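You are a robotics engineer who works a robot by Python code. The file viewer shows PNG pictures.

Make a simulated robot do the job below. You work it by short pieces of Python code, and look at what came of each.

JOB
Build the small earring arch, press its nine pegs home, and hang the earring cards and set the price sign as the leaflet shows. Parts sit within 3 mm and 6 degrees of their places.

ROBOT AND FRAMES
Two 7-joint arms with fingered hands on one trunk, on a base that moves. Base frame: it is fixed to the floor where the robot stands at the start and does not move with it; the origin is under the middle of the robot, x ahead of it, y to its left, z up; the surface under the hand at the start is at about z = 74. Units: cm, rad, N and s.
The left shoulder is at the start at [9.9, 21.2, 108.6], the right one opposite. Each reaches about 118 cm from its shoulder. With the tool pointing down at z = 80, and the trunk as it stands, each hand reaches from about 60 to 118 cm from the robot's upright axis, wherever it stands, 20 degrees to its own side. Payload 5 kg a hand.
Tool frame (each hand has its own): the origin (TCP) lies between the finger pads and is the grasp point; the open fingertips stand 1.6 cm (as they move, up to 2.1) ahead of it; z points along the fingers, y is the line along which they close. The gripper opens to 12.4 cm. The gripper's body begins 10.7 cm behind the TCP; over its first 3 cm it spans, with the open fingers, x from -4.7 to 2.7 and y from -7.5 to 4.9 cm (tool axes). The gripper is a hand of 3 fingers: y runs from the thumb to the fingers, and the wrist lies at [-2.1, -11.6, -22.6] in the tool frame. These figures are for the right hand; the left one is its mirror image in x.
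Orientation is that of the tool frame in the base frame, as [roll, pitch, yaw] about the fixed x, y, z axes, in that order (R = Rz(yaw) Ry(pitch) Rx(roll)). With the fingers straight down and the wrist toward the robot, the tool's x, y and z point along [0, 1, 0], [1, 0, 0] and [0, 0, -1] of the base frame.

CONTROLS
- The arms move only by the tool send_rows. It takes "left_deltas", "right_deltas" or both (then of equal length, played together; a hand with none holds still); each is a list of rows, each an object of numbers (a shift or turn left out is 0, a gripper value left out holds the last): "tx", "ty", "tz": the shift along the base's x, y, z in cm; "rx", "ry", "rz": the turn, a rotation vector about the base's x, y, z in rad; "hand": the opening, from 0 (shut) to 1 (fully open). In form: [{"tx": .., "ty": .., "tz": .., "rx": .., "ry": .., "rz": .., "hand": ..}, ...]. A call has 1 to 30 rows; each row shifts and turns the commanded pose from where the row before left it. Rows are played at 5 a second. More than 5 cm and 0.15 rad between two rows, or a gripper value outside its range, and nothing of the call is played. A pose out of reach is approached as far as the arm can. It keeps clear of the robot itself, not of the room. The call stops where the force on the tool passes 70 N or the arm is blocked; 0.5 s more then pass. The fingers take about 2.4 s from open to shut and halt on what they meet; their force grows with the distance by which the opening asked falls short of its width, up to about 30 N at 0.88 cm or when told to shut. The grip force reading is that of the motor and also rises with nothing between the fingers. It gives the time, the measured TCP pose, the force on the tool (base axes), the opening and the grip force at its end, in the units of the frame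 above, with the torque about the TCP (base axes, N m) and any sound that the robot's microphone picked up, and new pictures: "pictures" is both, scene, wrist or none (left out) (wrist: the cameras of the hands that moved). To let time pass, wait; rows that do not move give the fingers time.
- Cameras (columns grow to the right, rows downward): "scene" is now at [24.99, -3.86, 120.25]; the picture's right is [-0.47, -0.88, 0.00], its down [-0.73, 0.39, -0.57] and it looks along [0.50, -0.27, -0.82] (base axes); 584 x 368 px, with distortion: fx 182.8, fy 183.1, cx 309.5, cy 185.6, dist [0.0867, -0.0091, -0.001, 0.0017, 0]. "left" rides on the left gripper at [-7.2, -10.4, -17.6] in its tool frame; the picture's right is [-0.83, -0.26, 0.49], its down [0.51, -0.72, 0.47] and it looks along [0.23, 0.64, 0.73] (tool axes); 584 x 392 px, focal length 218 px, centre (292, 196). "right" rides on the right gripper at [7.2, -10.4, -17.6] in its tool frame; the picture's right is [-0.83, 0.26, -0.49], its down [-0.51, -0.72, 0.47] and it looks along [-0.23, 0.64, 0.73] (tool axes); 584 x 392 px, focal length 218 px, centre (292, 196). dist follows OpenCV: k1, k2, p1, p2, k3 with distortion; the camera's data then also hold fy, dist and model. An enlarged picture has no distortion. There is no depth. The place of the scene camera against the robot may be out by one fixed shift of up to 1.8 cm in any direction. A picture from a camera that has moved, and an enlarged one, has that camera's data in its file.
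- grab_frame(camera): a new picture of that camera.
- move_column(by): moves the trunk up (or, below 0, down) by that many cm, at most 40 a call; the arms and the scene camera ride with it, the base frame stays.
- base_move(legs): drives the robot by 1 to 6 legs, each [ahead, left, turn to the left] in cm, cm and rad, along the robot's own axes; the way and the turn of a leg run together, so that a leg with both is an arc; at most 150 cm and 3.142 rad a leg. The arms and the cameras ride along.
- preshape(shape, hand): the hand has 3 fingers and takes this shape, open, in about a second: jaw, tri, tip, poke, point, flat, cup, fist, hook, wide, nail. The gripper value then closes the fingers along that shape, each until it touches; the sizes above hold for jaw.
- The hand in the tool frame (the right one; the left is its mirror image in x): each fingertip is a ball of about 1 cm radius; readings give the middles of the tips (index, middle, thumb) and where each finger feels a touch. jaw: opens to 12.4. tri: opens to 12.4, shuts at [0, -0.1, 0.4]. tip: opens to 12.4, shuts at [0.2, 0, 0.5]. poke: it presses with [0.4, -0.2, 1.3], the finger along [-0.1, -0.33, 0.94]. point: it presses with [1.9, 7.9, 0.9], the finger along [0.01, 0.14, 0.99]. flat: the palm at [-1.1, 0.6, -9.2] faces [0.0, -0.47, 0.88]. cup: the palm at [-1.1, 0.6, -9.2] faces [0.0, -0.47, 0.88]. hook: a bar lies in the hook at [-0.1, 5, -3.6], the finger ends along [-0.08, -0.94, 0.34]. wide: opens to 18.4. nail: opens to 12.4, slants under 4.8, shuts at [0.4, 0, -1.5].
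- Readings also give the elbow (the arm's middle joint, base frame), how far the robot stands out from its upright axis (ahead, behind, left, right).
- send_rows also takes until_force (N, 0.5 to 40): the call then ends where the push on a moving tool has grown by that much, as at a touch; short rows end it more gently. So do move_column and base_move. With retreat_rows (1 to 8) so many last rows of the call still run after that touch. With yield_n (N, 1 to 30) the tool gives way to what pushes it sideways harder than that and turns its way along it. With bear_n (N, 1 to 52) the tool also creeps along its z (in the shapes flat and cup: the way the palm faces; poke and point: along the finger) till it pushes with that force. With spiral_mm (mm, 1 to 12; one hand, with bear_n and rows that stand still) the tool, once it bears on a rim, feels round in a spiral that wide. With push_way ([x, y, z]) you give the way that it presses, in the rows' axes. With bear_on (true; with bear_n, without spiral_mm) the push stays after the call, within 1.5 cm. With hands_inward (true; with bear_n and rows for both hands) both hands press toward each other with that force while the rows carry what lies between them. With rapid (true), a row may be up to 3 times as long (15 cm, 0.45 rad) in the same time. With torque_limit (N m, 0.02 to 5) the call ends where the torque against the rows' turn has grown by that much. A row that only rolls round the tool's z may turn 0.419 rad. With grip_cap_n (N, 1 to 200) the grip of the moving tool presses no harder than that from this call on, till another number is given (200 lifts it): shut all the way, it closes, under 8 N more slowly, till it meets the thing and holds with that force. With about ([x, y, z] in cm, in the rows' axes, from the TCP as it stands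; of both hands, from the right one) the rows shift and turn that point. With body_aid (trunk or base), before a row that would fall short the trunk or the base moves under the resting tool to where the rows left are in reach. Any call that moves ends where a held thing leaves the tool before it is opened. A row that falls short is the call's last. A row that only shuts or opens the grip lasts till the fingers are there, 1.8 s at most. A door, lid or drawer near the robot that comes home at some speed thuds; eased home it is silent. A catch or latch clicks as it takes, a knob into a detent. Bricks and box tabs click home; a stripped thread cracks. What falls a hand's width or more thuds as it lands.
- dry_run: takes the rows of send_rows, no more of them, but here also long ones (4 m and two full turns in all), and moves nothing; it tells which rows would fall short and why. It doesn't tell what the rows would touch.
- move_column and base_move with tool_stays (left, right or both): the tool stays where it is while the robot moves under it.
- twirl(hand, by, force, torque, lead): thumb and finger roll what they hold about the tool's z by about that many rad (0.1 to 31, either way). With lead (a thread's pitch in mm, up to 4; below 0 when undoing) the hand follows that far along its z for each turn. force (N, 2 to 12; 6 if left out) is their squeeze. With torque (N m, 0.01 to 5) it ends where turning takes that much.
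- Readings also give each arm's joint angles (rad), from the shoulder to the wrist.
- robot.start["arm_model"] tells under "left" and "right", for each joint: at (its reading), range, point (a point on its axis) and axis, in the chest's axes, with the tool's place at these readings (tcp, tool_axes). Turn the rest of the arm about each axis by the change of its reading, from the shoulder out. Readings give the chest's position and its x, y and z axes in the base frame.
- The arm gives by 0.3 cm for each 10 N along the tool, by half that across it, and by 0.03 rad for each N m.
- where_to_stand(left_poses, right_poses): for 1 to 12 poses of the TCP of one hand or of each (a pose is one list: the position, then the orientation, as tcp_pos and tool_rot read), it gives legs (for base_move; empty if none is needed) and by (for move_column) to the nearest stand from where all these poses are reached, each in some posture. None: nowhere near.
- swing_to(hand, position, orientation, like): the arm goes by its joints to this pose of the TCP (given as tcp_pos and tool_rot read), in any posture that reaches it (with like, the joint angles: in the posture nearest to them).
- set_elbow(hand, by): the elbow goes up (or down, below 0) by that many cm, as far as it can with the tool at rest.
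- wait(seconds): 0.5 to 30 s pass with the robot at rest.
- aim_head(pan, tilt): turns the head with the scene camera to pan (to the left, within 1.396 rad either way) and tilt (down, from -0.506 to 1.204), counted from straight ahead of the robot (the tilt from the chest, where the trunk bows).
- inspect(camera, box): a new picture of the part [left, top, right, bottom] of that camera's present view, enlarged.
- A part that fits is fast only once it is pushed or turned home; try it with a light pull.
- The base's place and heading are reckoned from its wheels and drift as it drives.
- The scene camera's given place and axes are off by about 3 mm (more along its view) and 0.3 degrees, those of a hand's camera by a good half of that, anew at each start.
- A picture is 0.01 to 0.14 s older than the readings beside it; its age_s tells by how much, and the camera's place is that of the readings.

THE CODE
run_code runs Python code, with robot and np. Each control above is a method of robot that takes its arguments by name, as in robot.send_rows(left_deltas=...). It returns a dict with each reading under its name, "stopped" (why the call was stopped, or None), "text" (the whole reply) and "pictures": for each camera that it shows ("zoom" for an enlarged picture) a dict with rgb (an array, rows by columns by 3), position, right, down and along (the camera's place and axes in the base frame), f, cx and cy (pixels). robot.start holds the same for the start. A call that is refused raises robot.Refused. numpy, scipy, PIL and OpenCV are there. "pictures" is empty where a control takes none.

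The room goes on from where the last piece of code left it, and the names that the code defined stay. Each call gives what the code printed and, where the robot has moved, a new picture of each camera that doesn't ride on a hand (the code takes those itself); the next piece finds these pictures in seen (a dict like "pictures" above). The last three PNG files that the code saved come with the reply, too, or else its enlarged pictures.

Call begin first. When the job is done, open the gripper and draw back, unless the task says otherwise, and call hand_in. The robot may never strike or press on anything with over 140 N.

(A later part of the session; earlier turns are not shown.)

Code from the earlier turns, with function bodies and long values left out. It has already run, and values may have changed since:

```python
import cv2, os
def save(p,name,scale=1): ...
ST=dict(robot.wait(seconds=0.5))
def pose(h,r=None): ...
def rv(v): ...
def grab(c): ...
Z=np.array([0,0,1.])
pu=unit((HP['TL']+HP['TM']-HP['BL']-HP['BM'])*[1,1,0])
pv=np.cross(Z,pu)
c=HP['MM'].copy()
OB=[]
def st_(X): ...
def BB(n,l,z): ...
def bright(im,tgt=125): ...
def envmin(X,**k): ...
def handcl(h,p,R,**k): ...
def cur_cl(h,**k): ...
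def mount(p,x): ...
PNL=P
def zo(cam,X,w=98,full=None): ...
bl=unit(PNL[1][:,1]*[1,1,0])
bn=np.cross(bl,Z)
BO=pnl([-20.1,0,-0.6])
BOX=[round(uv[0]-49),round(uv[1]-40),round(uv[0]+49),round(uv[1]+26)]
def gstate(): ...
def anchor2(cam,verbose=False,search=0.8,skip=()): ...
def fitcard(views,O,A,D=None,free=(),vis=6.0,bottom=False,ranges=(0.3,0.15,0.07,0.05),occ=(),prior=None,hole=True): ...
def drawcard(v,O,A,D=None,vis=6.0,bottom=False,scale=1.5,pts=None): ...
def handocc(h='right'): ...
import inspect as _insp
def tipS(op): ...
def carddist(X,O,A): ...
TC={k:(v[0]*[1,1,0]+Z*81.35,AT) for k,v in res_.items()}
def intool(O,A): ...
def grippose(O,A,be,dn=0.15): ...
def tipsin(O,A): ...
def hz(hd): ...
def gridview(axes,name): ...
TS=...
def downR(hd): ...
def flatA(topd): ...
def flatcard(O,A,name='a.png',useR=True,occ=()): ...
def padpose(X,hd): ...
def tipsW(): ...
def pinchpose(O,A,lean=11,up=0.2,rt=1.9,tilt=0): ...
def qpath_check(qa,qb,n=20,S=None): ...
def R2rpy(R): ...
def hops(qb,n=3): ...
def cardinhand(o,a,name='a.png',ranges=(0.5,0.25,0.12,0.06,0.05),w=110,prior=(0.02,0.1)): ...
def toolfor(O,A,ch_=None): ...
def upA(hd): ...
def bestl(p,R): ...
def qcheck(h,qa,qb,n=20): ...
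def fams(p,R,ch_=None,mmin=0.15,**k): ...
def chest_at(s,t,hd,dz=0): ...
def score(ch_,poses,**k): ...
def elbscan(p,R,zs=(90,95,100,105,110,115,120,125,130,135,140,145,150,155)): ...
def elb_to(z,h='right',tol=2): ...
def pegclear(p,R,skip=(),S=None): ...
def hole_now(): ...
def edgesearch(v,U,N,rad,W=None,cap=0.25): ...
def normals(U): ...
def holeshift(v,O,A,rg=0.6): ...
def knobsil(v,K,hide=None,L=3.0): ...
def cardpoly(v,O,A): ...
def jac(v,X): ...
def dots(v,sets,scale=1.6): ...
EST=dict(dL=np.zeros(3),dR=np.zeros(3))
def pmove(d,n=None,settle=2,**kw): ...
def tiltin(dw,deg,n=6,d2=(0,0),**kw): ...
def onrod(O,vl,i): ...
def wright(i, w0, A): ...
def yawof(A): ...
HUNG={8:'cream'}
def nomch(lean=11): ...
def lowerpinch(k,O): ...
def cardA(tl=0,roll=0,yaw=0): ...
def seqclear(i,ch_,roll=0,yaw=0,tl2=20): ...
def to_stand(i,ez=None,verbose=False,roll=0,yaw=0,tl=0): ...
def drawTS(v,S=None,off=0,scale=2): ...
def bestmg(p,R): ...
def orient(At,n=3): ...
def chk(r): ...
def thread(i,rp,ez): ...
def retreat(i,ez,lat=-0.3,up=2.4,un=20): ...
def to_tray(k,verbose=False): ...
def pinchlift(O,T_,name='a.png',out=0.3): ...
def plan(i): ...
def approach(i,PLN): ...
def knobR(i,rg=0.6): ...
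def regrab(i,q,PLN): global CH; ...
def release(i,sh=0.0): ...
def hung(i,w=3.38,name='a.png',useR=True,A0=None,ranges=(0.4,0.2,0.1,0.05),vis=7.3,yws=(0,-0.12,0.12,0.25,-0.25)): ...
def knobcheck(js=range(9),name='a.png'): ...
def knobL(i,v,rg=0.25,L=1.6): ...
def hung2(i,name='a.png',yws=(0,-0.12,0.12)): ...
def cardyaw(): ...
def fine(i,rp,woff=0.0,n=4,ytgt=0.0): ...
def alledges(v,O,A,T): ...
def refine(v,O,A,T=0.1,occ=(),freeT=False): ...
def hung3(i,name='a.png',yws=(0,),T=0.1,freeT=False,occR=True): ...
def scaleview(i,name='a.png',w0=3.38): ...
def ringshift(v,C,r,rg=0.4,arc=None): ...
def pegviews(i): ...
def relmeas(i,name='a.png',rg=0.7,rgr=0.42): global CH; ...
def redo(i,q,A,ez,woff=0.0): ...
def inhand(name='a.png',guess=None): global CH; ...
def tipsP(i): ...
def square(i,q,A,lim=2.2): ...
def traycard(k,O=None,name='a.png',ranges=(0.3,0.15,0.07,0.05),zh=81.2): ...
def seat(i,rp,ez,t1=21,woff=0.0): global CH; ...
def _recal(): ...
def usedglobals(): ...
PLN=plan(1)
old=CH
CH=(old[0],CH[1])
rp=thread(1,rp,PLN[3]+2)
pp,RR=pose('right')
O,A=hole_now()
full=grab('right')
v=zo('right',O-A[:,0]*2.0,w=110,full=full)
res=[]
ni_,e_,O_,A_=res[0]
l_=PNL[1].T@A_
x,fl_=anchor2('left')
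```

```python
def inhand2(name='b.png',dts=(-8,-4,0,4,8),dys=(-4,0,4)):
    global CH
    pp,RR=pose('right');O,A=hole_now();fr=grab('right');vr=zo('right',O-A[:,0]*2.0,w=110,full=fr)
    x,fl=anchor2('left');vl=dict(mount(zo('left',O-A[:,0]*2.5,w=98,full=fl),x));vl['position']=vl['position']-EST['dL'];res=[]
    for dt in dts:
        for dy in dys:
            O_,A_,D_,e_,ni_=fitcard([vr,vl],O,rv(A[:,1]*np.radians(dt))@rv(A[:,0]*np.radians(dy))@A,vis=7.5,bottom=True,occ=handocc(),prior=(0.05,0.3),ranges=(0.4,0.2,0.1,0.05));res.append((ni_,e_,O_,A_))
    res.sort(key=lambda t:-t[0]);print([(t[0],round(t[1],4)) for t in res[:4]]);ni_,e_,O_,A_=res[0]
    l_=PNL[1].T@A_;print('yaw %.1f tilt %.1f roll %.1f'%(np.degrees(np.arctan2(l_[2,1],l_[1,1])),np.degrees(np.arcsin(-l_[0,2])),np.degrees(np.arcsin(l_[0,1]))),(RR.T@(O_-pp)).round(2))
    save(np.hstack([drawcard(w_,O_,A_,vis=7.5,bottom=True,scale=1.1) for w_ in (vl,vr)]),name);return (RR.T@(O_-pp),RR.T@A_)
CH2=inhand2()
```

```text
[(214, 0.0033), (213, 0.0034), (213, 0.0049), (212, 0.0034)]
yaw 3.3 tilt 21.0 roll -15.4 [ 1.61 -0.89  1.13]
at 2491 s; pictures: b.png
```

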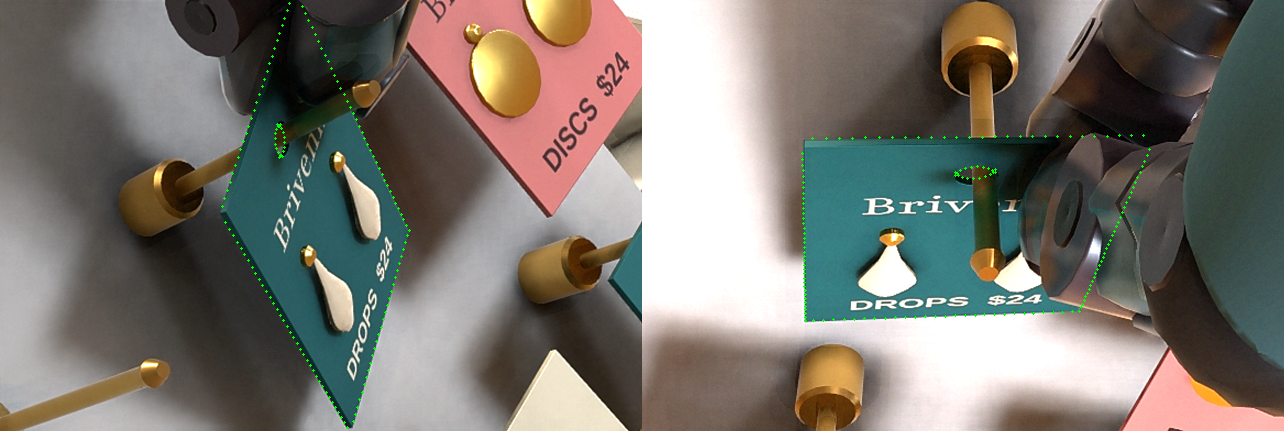

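```python
CH=CH2
rp=relmeas(1,'a.png',rg=0.45); rp=fine(1,rp,ytgt=1.0)
```

```text
rel [ 0.01  0.17 -2.17] res 0.009 L 0.38/0.35 R 0.38/0.32 K 0.47/0.44 KL 0.44 full [ 0.    0.01 -0.  ] 
yaw now (1.1851029803710549, 20.96787006514531)
rel [-0.02 -0.07 -2.24] res 0.010 L 0.37/0.34 R 0.36/0.31 K 0.48/0.44 KL 0.46 full [ 0.03  0.06 -0.05] 
rel [-0.04 -0.09 -2.71] res 0.012 L 0.37/0.34 R 0.34/0.31 K 0.48/0.45 KL 0.45 full [ 0.13 -0.08 -0.08] 
rel [ 0.05  0.02 -2.75] res 0.007 L 0.43/0.38 R 0.37/0.34 K 0.47/0.44 KL 0.43 full [-0.03  0.17 -0.04] 
[ 2.04 -0.05 -1.95  1.63  0.9  -1.99  2.52] (4.4, 0.7) w 3.30 aim 3.27
at 2497 s; pictures: scene, a.png, c.png
```

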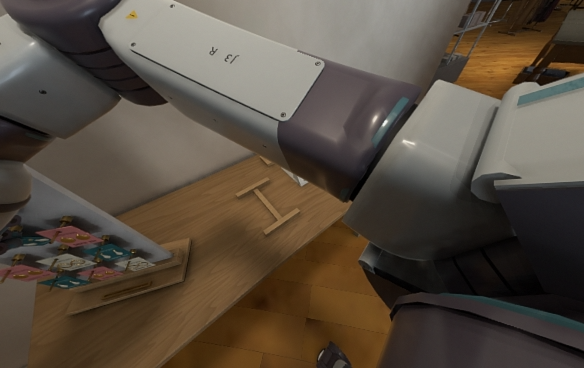

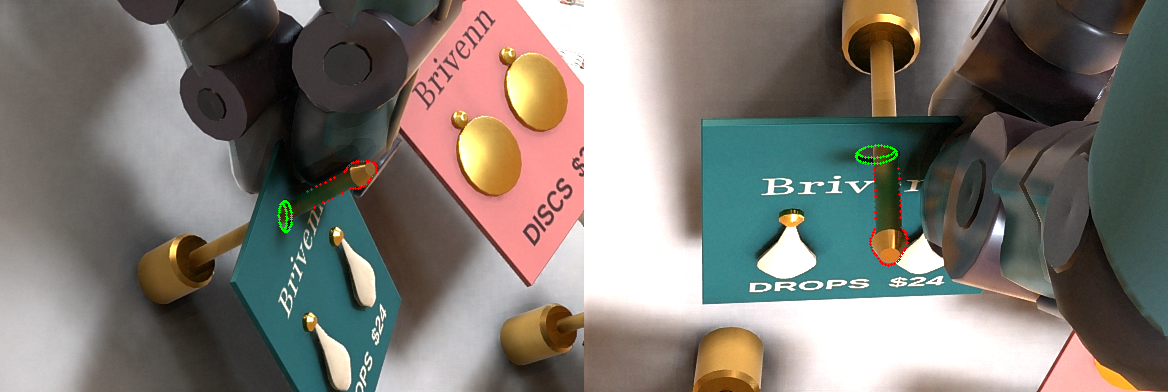

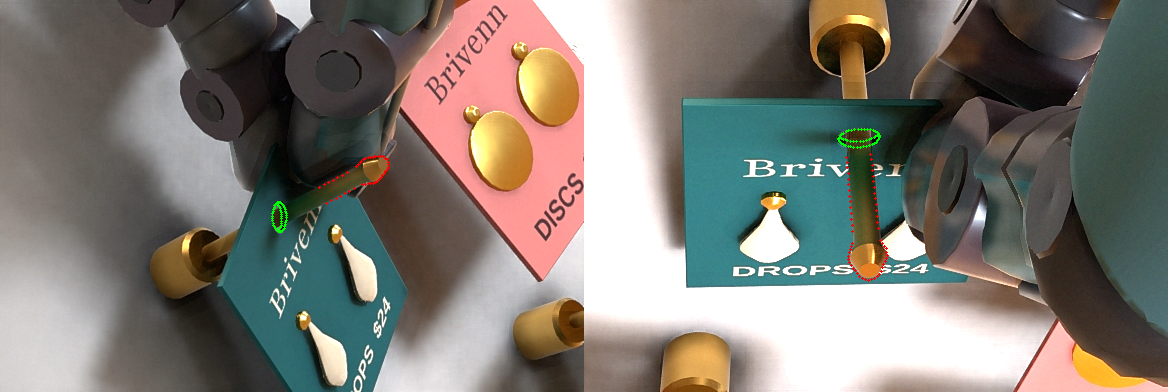

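```python
q,A=release(1); gstate()
```

```text
card 1 up -0.29 left -0.08 w 3.37 yaw 0.9 pitch 0.2 roll 2.9 0.0042 124
two views: [-0.18  0.1   3.44] res 0.008 left only [-0.21  0.03  3.38] yaw L 0.9 R 1.3 110 knobs 0.48 0.47
tips [[1.51, -2.45, -1.73], [0.07, -1.69, 1.42]]
  op 1.49 gf 0.1 None [0.16, 1.72, 0.45] [-0.02, -1.82, 0.31] [0.07, 0.0, 0.05] z 110.16
at 2501 s; pictures: scene, b.png
```

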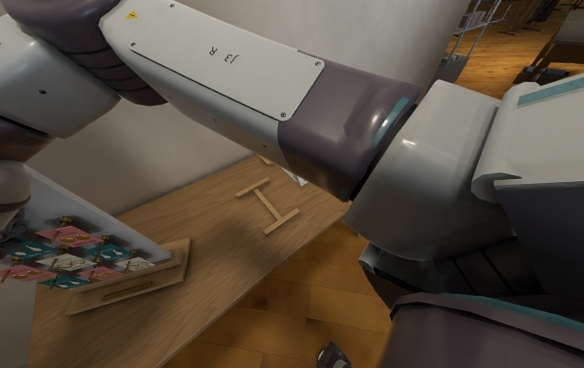

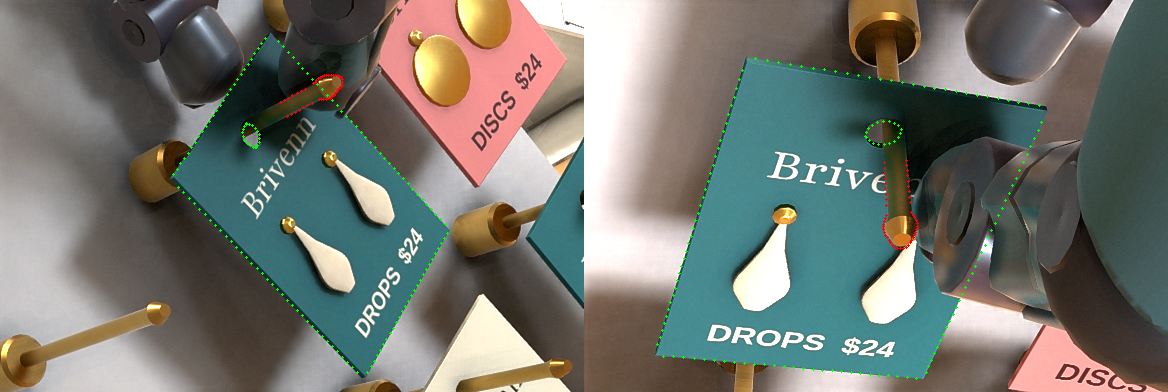

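```python
retreat(1,PLN[3]+1,lat=-0.35,up=2.0,un=15); HUNG[1]='teal'
q,A=hung2(1,'b.png')
```

```text
[(4.09, 0.68), (4.72, 0.78), (5.02, 2.64), (7.03, 8.61)]
every row is in reach
elbow [31.94, -7.37, 149.14] [ 2.24 -0.13 -2.12  1.64  1.15 -1.81  2.63]
elbow [32.24, -7.51, 148.45] [ 2.23 -0.12 -1.96  1.68  1.33 -1.79  2.63]
[ 2.23 -0.12 -1.96  1.68  1.33 -1.79  2.63]
card 1 up -0.21 left 0.02 w 3.38 yaw 1.0 pitch 0.0 roll 2.9 0.0066 131
two views: [-0.15  0.11  3.46] res 0.026 left only [-0.2   0.02  3.41] yaw L 1.0 R 1.1 138 knobs 0.47 0.50
at 2508 s; pictures: scene, b.png
```

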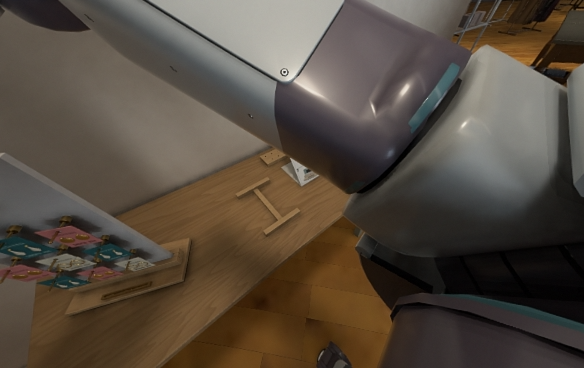

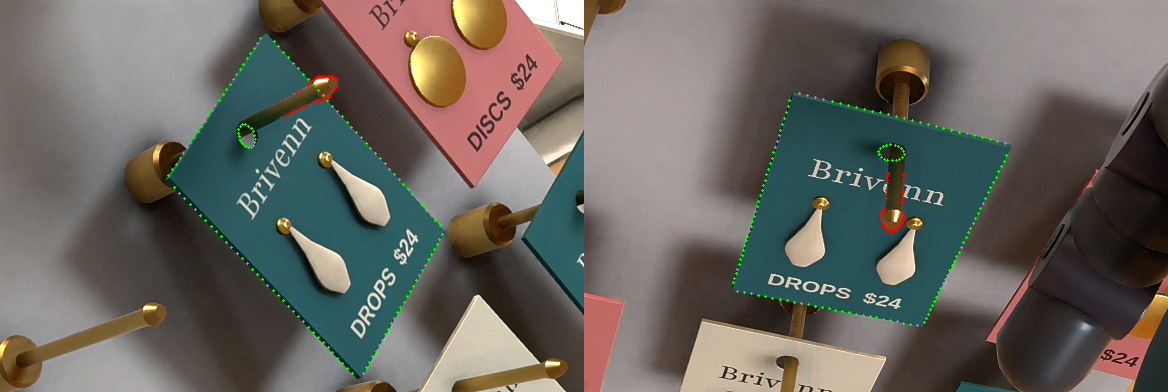

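```python
TC['c1']=(TC['c1'][0]-pu*0.45+pv*0.15,TC['c1'][1])
to_tray('c1'); O,A=traycard('c1',name='b.png')
```

```text
elbow [-0.56, -56.79, 106.04] [ 0.5   0.96 -0.37  2.12  0.57 -1.19  0.88]
[-0.67  0.82  0.89  1.74  1.39 -0.67 -0.14]
c1 [-19.8  -47.19  81.16] [-19.82 -47.18  81.2 ] rot [ 1.1  0.  -0.1] 0.003 73
at 2534 s; pictures: scene, b.png
```

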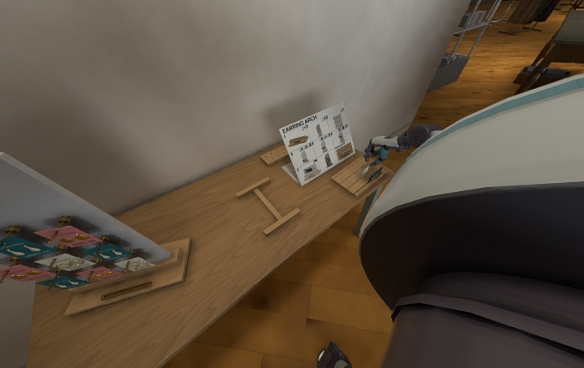

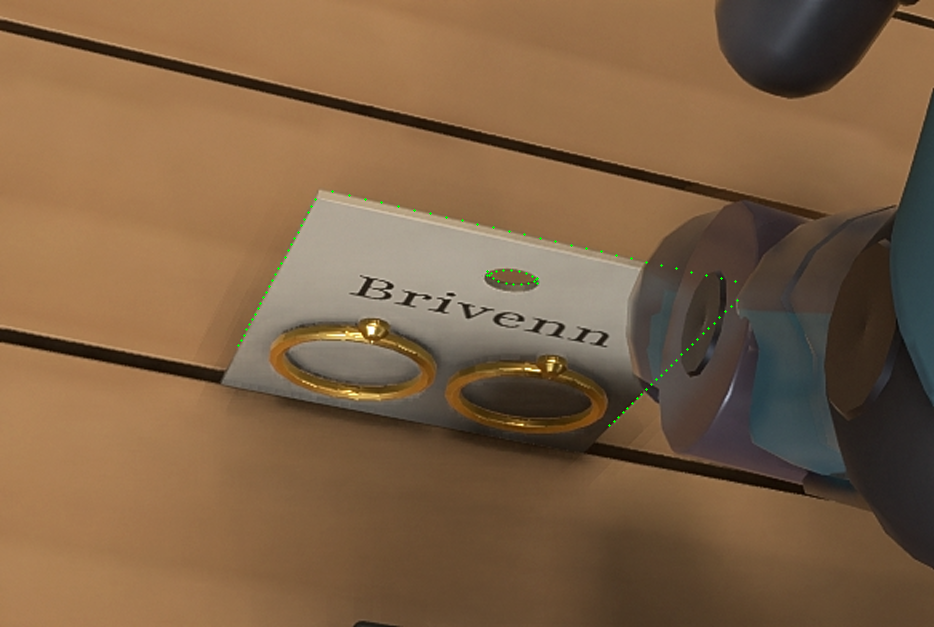

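```python
O,T_=lowerpinch('c1',O); gstate()
```

```text
c1 [-19.86 -47.24  81.3 ] [-19.79 -47.27  81.2 ] rot [ 1.4 -0.1 -0.1] 0.0038 74
[[0.04, -2.11, -1.63], [-0.05, -1.66, 2.07]]
  op 1.74 gf 0.1 None [0.24, 1.78, 0.48] [0.05, -1.94, 0.27] [-0.26, 0.21, -0.15] z 81.59
at 2537 s; pictures: scene, a.png
```

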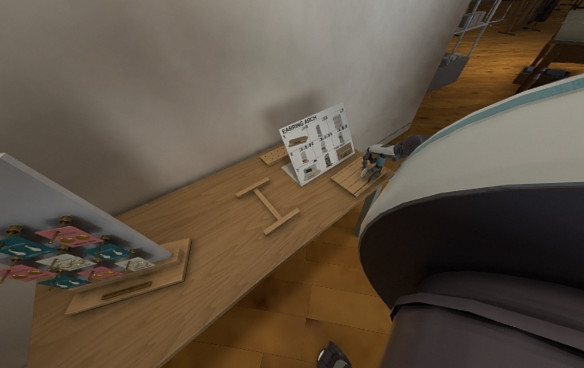

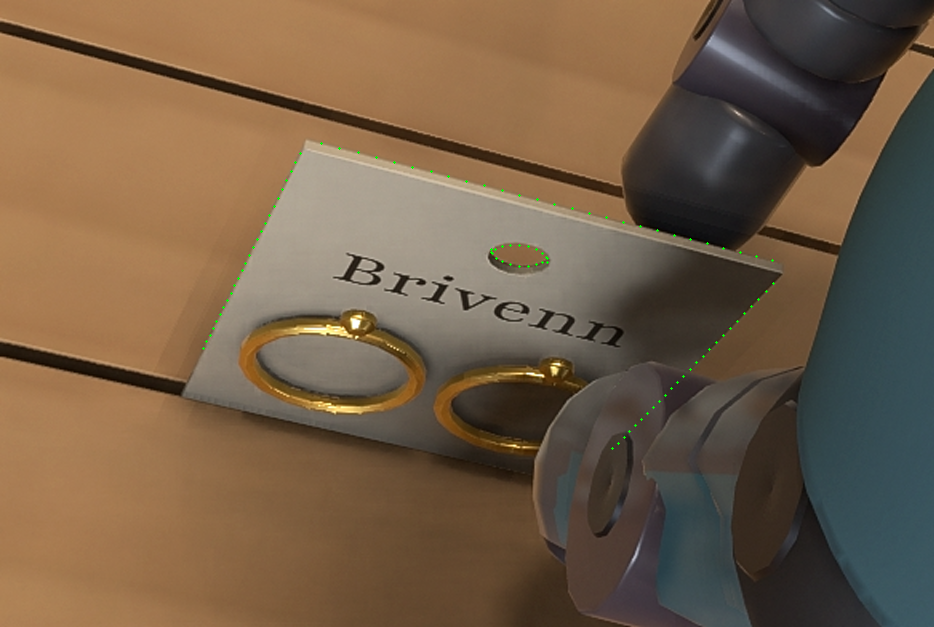

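```python
pinchlift(O,np.array([0.1,-1.9,0.2]),out=0.2); PLN=plan(0)
```

```text
op 0.0 gf 12.4 [[0.32, 0.1, 0.49], None, [0.12, 0.05, 0.28]] [0.44, 0.79, 0.52] [0.08, -0.81, 0.28] [0.85, -0.43, 0.15] z 81.56
  op 0.0 gf 6.0 [[0.2, -0.03, 0.42], None, [0.29, 0.0, 0.38]] [0.35, 0.81, 0.49] [0.05, -0.84, 0.3] [-0.2, 0.05, 0.12] z 92.77
inhand [ 1.93 -0.47  0.86] [ 0.17  0.08 -0.98] [-0.18 -0.98 -0.11] 0.0031 116 slide 0.28 pinch [ 0.21 -1.83 -0.08] gf 6.0
plan 0 roll -1.5 yaw 0 tilt 21 pegs 3.69 panel 0.5 margin (0.21, 142)
at 2543 s; pictures: scene, a.png
```

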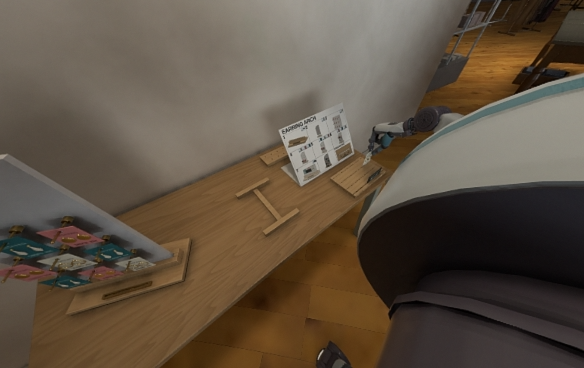

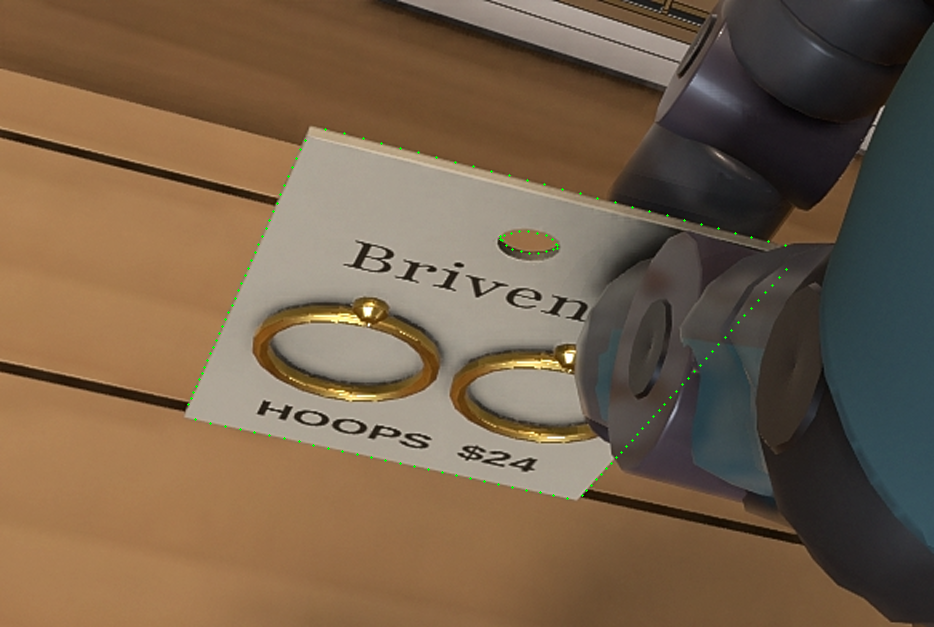

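```python
rp=approach(0,PLN); print(cur_cl('right',pegs=False), ST['right_elbow'])
```

```text
elbow [11.81, -60.13, 138.13] [ 2.22  1.15 -2.49  2.13  0.43 -0.73  1.81]
elbow [26.88, -45.41, 143.45] [ 2.18  0.71 -1.92  2.39  0.91 -1.55  2.2 ]
elbow [34.77, -20.62, 144.47] [ 2.12  0.16 -1.86  2.06  1.15 -1.79  2.57]
elbow [31.85, -2.39, 145.17] [ 2.16 -0.23 -1.98  1.43  1.26 -1.71  2.49]
  op 0.0 gf 5.4 [[0.26, 0.05, 0.38], None, [0.19, -0.02, 0.41]] [0.39, 0.75, 0.53] [0.13, -0.94, 0.32] None z 110.03
rel [0.09 0.24 4.18] res 0.001 L 0.32/0.30 R 0.37/0.30 K 0.47/0.39 KL 0.45 full [ 0.07  0.05 -0.12] 
rel [ 0.03 -0.13  1.33] res 0.002 L 0.40/0.28 R 0.35/0.27 K 0.47/0.41 KL 0.00 full [-0. -0.  0.] 
  op 0.04 gf 5.0 [[0.17, 0.11, 0.38], None, [0.18, 0.02, 0.42]] [0.28, 0.75, 0.49] [0.13, -0.94, 0.32] [0.32, -0.36, -0.48] z 109.73
[ 1.93 -0.1  -1.75  1.42  0.94 -1.89  2.33] (3.91, 3.4)
(9.2, 4.6) [34.78, -7.75, 135.89]
at 2572 s; pictures: scene, a.png
```

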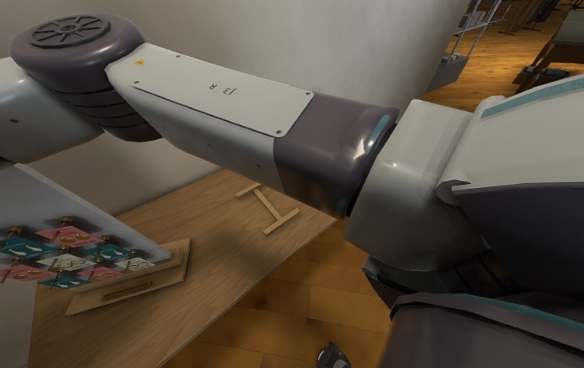

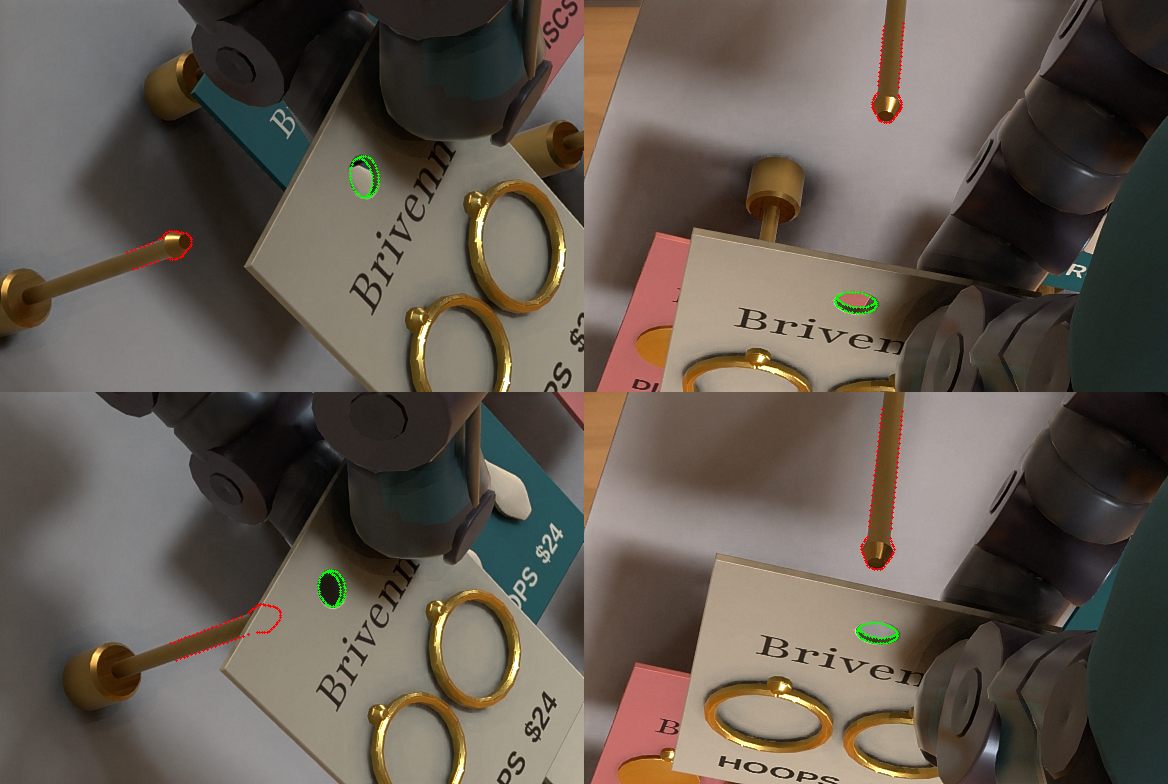

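```python
rp=thread(0,rp,PLN[3]+2)
```

```text
elbow [33.04, -5.14, 143.47] [ 2.11 -0.16 -1.96  1.42  1.18 -1.71  2.43]
rel [-0.07 -0.15  1.44] res 0.005 L 0.40/0.27 R 0.35/0.27 K 0.46/0.42 KL 0.00 full [-0.08 -0.01  0.12] 
rel [-0.03  0.06  0.91] res 0.004 L 0.39/0.27 R 0.36/0.27 K 0.46/0.41 KL 0.00 full [ 0.05 -0.15 -0.02] 
rel [ 0.   -0.01  0.31] res 0.000 L 0.38/0.26 R 0.37/0.28 K 0.49/0.49 KL 0.00 lat [ 0.03  0.05 -0.06] 
rel [ 0.01 -0.04 -0.07] res 0.000 L 0.45/0.37 R 0.42/0.40 K 0.47/0.47 KL 0.00 lat [-0.06  0.2   0.  ] 
  op 0.0 gf 5.4 [[0.19, 0.12, 0.35], None, [0.23, 0.0, 0.38]] [0.38, 0.77, 0.57] [0.13, -0.94, 0.32] [-0.51, -0.07, 0.04] z 109.95
rel [ 0.12  0.02 -0.94] res 0.007 L 0.34/0.29 R 0.35/0.32 K 0.43/0.36 KL 0.00 full [-0.04 -0.09  0.08] 
[ 1.9  -0.08 -1.7   1.4   0.87 -1.9   2.26]
at 2579 s; pictures: scene, a.png
```

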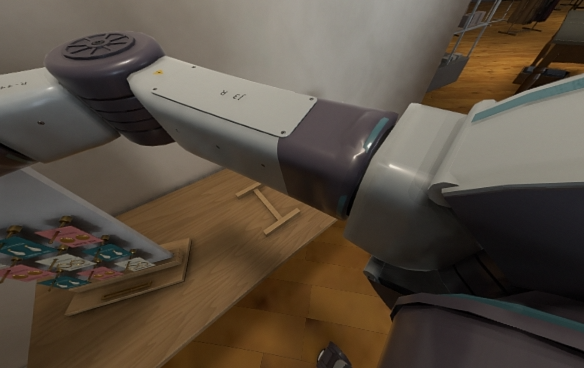

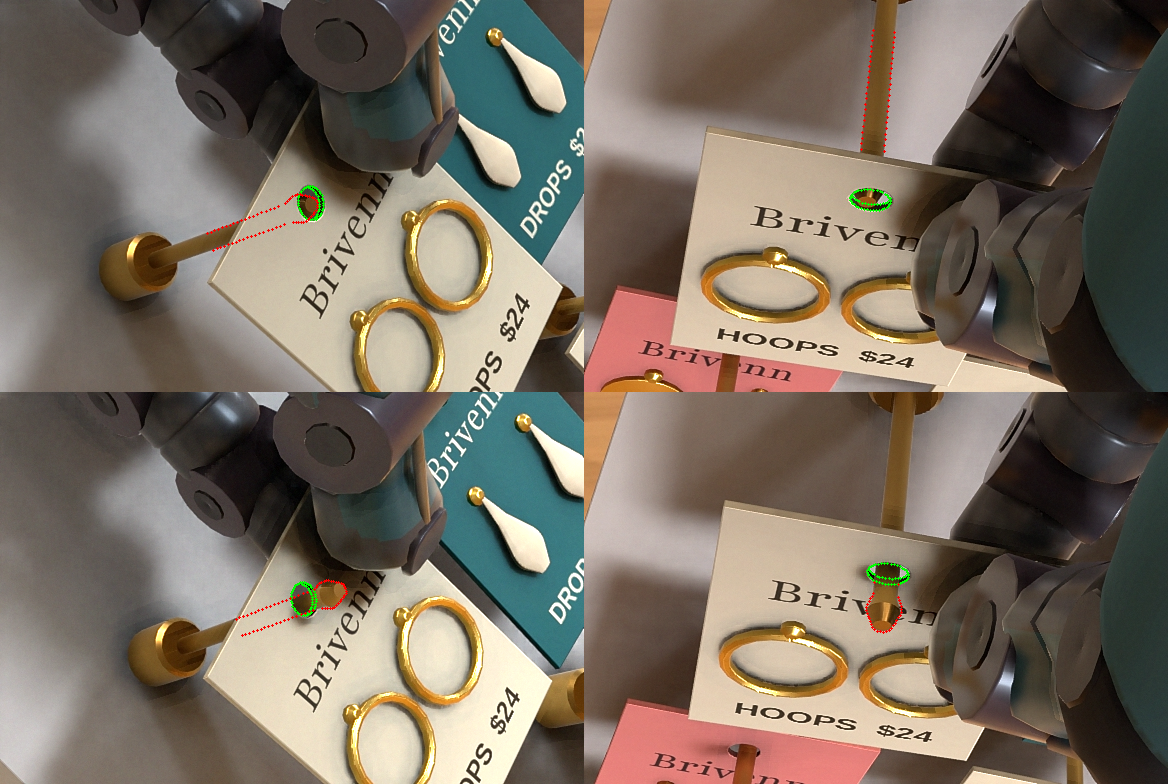

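```python
rp=seat(0,rp,PLN[3]+1,t1=PLN[2])
```

```text
elbow [33.69, -5.46, 142.01] [ 2.07 -0.16 -1.98  1.4   1.04 -1.77  2.42]
rel [-0.14 -0.06 -1.54] res 0.002 L 0.34/0.27 R 0.31/0.26 K 0.43/0.37 KL 0.41 full [ 0.09 -0.06 -0.07] 
[ 1.96 -0.15 -1.89  1.4   0.79 -1.93  2.36]
elbow [32.95, -3.54, 142.1] [ 2.09 -0.2  -2.04  1.4   0.99 -1.81  2.46]
inhand [ 1.95 -0.63  0.87] [ 0.3   0.06 -0.95] [-0.19 -0.97 -0.12] 0.004 84 slide 0.63 pinch [-0.02 -1.88 -0.19] gf 5.8
Traceback (most recent call last):
  File "code429", line 1, in <module>
    rp=seat(0,rp,PLN[3]+1,t1=PLN[2])
  File "code379", line 8, in seat
    send('right',[{}]);old=CH;inhand('b.png',guess=CH);CH=(old[0],CH[1]);print('yaw,tilt',cardyaw());rp=relmeas(i,None,rg=0.35)
                              ~~~~~~^^^^^^^^^^^^^^^^^^
RuntimeError: weak in-hand fit
at 2586 s; pictures: scene, b.png
```

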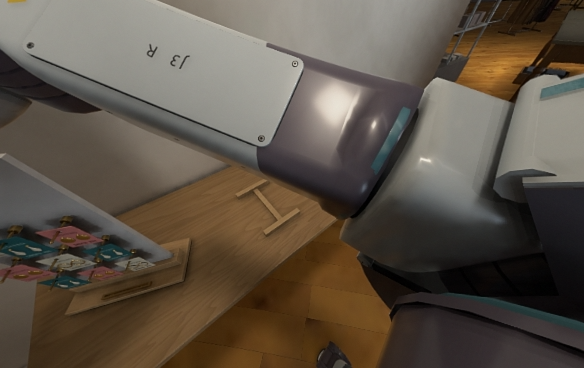

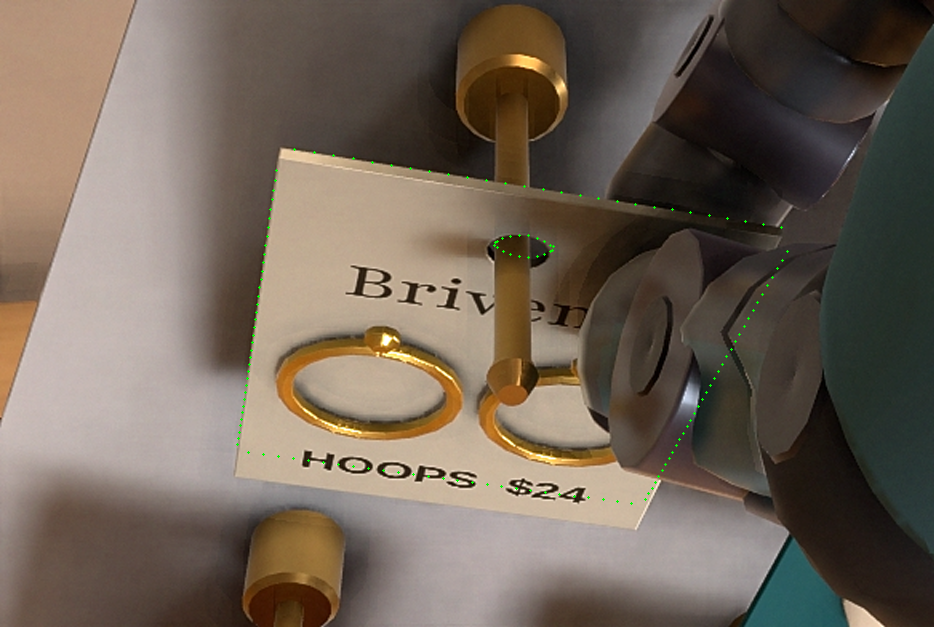

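```python
CH2=inhand2()
```

```text
[(189, 0.0069), (189, 0.0074), (189, 0.0072), (188, 0.0074)]
yaw -2.9 tilt 17.5 roll -9.0 [ 2.   -0.68  0.81]
at 2586 s; pictures: b.png
```

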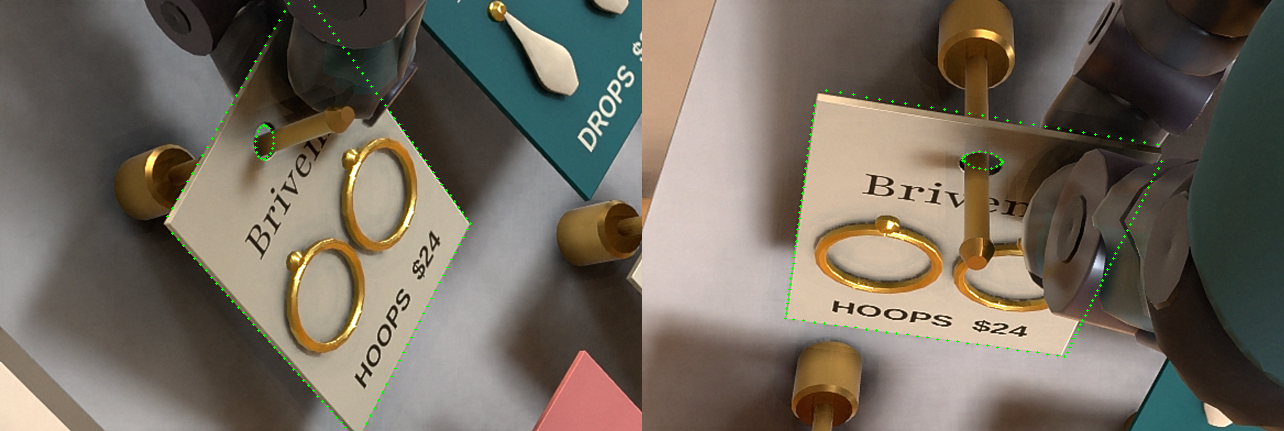

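```python
CH=CH2
rp=relmeas(0,'a.png',rg=0.45); rp=fine(0,rp,ytgt=1.0)
```

```text
rel [ 0.14 -0.02 -2.09] res 0.014 L 0.34/0.28 R 0.36/0.28 K 0.39/0.35 KL 0.42 full [-0.02  0.02  0.01] 
yaw now (0.6773840603803857, 17.227282210949607)
rel [-0.1   0.11 -2.22] res 0.006 L 0.37/0.31 R 0.33/0.27 K 0.41/0.35 KL 0.42 full [ 0.1  -0.02 -0.07] 
rel [ 0.04 -0.05 -2.69] res 0.000 L 0.34/0.31 R 0.36/0.29 K 0.41/0.37 KL 0.42 full [ 0.19 -0.05 -0.14] 
rel [-0.03 -0.04 -2.85] res 0.002 L 0.33/0.31 R 0.34/0.27 K 0.43/0.36 KL 0.45 full [-0.04  0.03  0.03] 
rel [-0.04  0.07 -2.87] res 0.011 L 0.36/0.30 R 0.35/0.29 K 0.40/0.35 KL 0.46 full [ 0.04 -0.05 -0.02] 
rel [ 0.01  0.01 -2.73] res 0.014 L 0.34/0.30 R 0.35/0.27 K 0.42/0.38 KL 0.43 full [ 0.03  0.11 -0.05] 
[ 1.83 -0.08 -1.73  1.44  0.55 -1.98  2.2 ] (3.87, 0.22) w 3.32 aim 3.29
at 2595 s; pictures: scene, a.png, c.png
```

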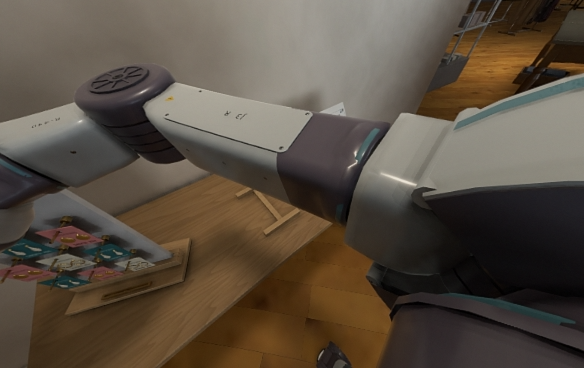

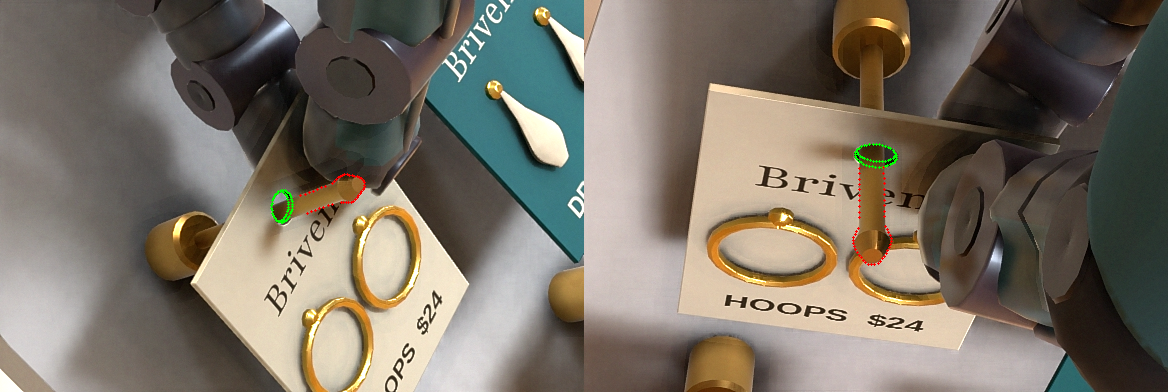

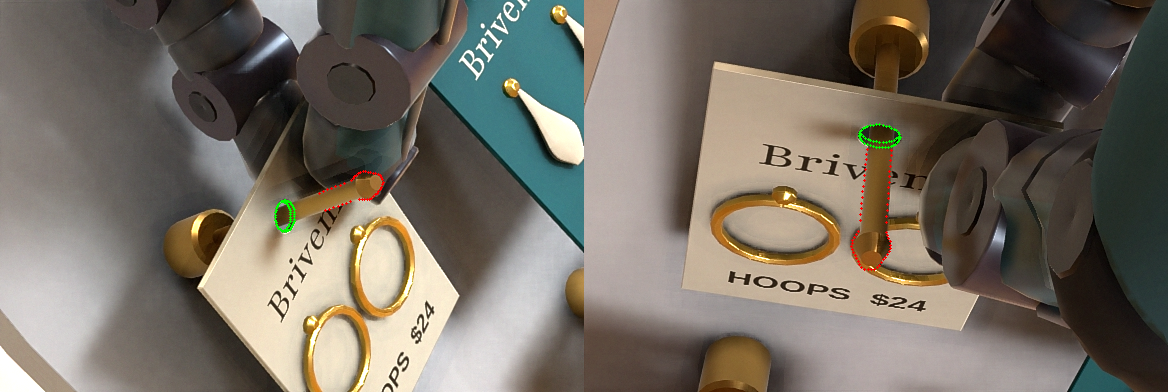

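```python
q,A=release(0); gstate()
```

```text
card 0 up -0.20 left 0.09 w 3.43 yaw -0.9 pitch 0.2 roll 1.3 0.0043 119
two views: [-0.15  0.12  3.46] res 0.010 left only [-0.19  0.03  3.33] yaw L -0.9 R -0.4 102 knobs 0.44 0.40
tips [[0.85, -2.27, -1.86], [-0.51, -1.99, 1.38]]
  op 1.44 gf 0.0 None [0.2, 1.68, 0.48] [0.05, -1.83, 0.27] [-0.04, 0.05, -0.17] z 109.8
at 2599 s; pictures: scene, b.png
```

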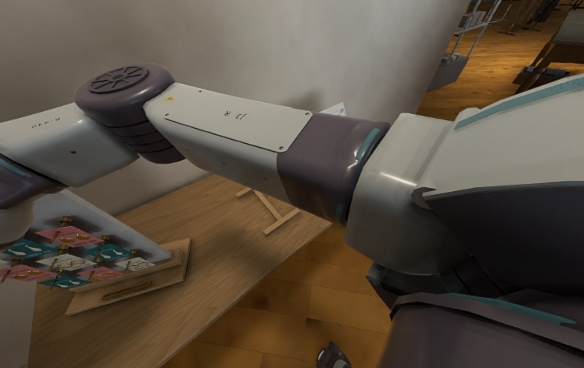

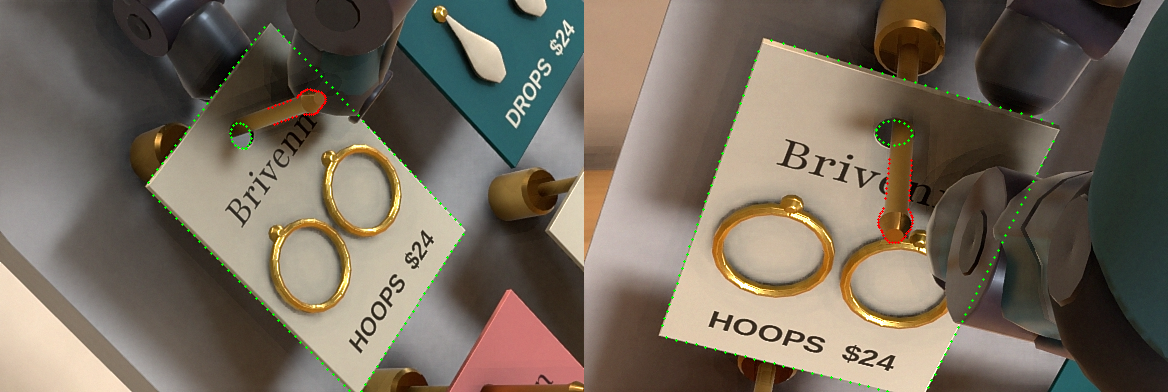

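```python
chk(pmove([0.1,-0.15,0.1],n=1))
retreat(0,PLN[3]+1,lat=-0.1,up=2.1,un=15); HUNG[0]='cream'
q,A=hung2(0,'b.png')
full=grab('left'); save(cv2.resize(bright(full['rgb']),None,fx=2,fy=2),'a.png')
```

```text
[(3.83, 0.2), (4.43, 0.3), (4.58, 2.17), (6.42, 8.15)]
every row is in reach
elbow [33.24, -5.8, 142.94] [ 2.1  -0.15 -2.    1.46  0.94 -1.81  2.41]
elbow [33.49, -5.69, 141.91] [ 2.08 -0.15 -1.84  1.5   1.09 -1.82  2.43]
[ 2.08 -0.15 -1.84  1.5   1.09 -1.82  2.43]
card 0 up -0.16 left 0.08 w 3.41 yaw -0.9 pitch 0.2 roll 1.2 0.0043 129
two views: [-0.16  0.1   3.44] res 0.004 left only [-0.2   0.03  3.35] yaw L -0.9 R -0.3 135 knobs 0.46 0.43
at 2607 s; pictures: scene, b.png, a.png
```

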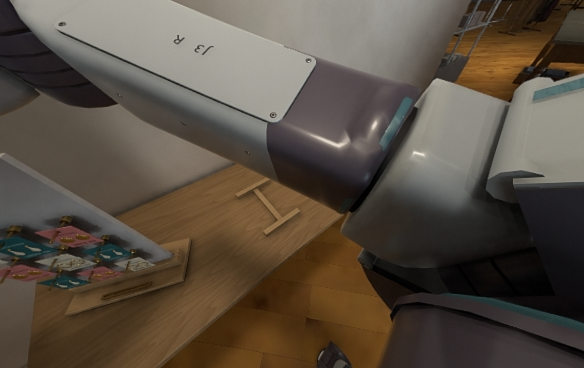

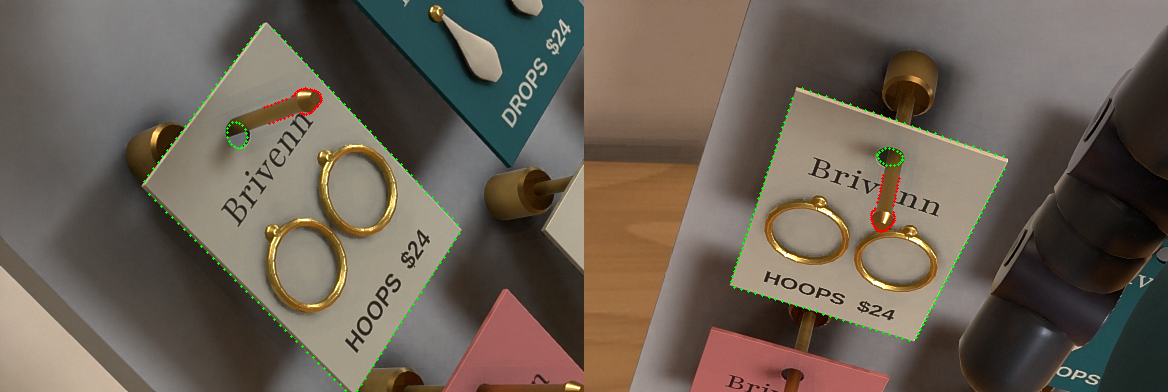

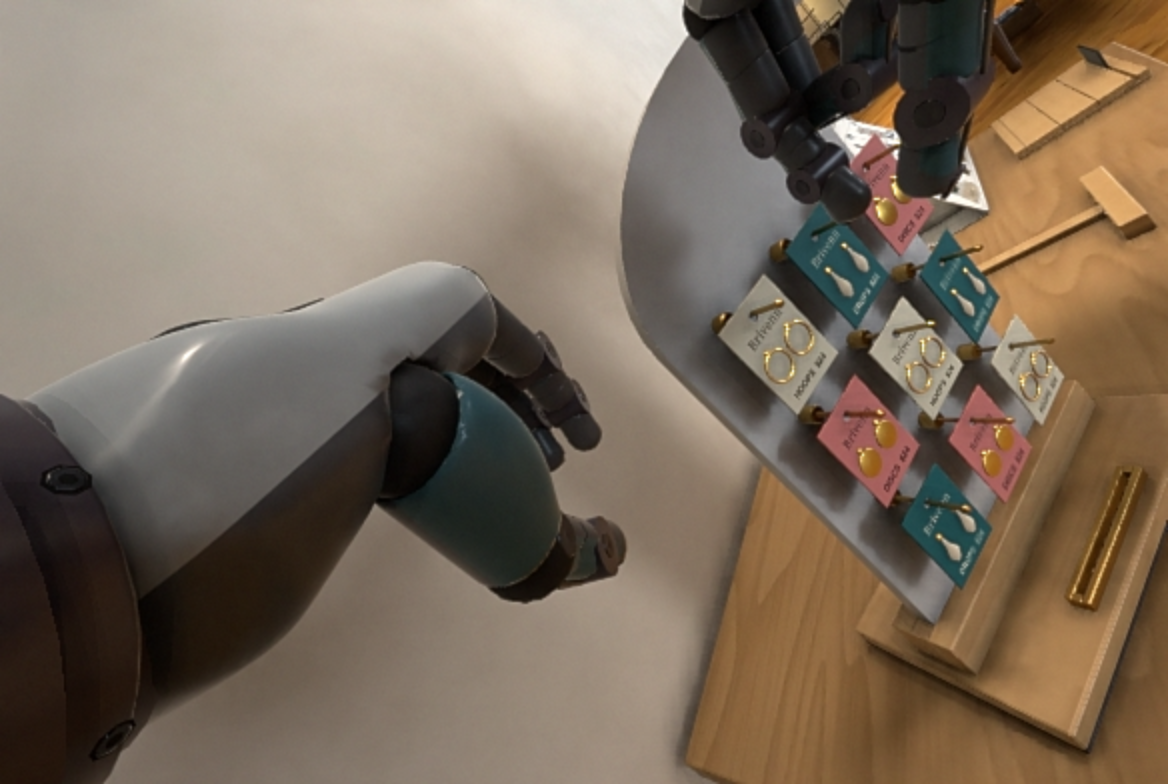

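```python
print(TS.round(2).tolist())
print(type(OB), OB if len(str(OB))<3000 else len(OB)); print('BOX',BOX if len(str(BOX))<2000 else len(BOX))
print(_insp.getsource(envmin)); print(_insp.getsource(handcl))
print('BO',BO,bn,bl,c,pu,pv,st_(BO))
import linecache,re
SRC={k_:''.join(linecache.getlines(k_)) for k_ in list(linecache.cache) if k_.startswith('code')}
for k_,s_ in SRC.items():
    if re.search(r'slot|sign',s_,re.I): print(k_,len(s_),end='; ')
```

```text
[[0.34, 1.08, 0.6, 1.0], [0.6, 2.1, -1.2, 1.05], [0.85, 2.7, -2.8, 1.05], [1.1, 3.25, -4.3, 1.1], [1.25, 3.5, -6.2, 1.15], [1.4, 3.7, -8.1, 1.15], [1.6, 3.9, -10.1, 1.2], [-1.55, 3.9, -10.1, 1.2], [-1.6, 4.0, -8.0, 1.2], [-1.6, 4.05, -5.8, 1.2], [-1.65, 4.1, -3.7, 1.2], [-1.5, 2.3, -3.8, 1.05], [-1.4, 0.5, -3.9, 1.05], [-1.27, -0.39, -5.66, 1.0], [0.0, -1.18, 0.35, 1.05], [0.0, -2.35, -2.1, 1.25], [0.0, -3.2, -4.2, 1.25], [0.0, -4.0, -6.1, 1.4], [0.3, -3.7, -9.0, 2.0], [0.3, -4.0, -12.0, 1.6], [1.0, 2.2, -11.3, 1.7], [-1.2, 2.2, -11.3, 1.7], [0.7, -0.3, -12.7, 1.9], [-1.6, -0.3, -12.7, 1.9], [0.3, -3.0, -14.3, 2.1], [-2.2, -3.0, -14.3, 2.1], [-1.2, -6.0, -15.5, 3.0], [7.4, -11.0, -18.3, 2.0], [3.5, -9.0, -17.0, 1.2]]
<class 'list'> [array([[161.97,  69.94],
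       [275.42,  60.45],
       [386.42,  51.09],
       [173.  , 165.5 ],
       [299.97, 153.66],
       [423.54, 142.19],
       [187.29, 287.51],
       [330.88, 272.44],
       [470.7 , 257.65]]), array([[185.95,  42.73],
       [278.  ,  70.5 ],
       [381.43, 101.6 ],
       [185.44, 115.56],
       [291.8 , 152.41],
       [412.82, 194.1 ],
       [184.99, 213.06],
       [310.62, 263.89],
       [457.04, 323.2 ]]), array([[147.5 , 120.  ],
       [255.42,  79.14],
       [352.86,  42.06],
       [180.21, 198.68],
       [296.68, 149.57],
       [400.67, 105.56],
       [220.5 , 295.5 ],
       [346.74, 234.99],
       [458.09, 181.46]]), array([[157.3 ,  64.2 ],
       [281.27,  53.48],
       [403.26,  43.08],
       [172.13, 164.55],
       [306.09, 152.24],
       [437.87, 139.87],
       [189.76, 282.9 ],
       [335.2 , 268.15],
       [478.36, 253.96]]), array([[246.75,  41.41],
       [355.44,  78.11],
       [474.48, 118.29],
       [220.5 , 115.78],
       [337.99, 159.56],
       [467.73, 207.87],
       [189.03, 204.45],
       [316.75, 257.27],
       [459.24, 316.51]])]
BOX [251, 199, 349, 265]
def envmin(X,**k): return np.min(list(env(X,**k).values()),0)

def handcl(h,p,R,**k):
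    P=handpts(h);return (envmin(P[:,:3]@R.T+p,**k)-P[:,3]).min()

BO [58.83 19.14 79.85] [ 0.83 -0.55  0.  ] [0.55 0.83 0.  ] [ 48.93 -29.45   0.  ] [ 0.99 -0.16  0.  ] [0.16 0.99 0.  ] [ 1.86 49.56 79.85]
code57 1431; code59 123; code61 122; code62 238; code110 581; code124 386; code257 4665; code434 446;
at 2607 s; pictures: none, as the robot has not moved
```

```python
print(SRC['code57']); print(SRC['code110'])
x,fl_=anchor2('left',True)
vl=mount(zo('left',BB(-5,0,78),w=150,full=fl_),x); save(bright(vl['rgb']),'a.png',2)
vr=zo('right',BB(-5,0,78),w=130); save(bright(vr['rgb']),'b.png',2)
```

```text
left [-0.18, -0.129, 0.377, -0.001, 0.002, -0.003] cost 0.1 drop [] [(8, [0.003, 0.003])]
at 2607 s; pictures: a.png, b.png
```

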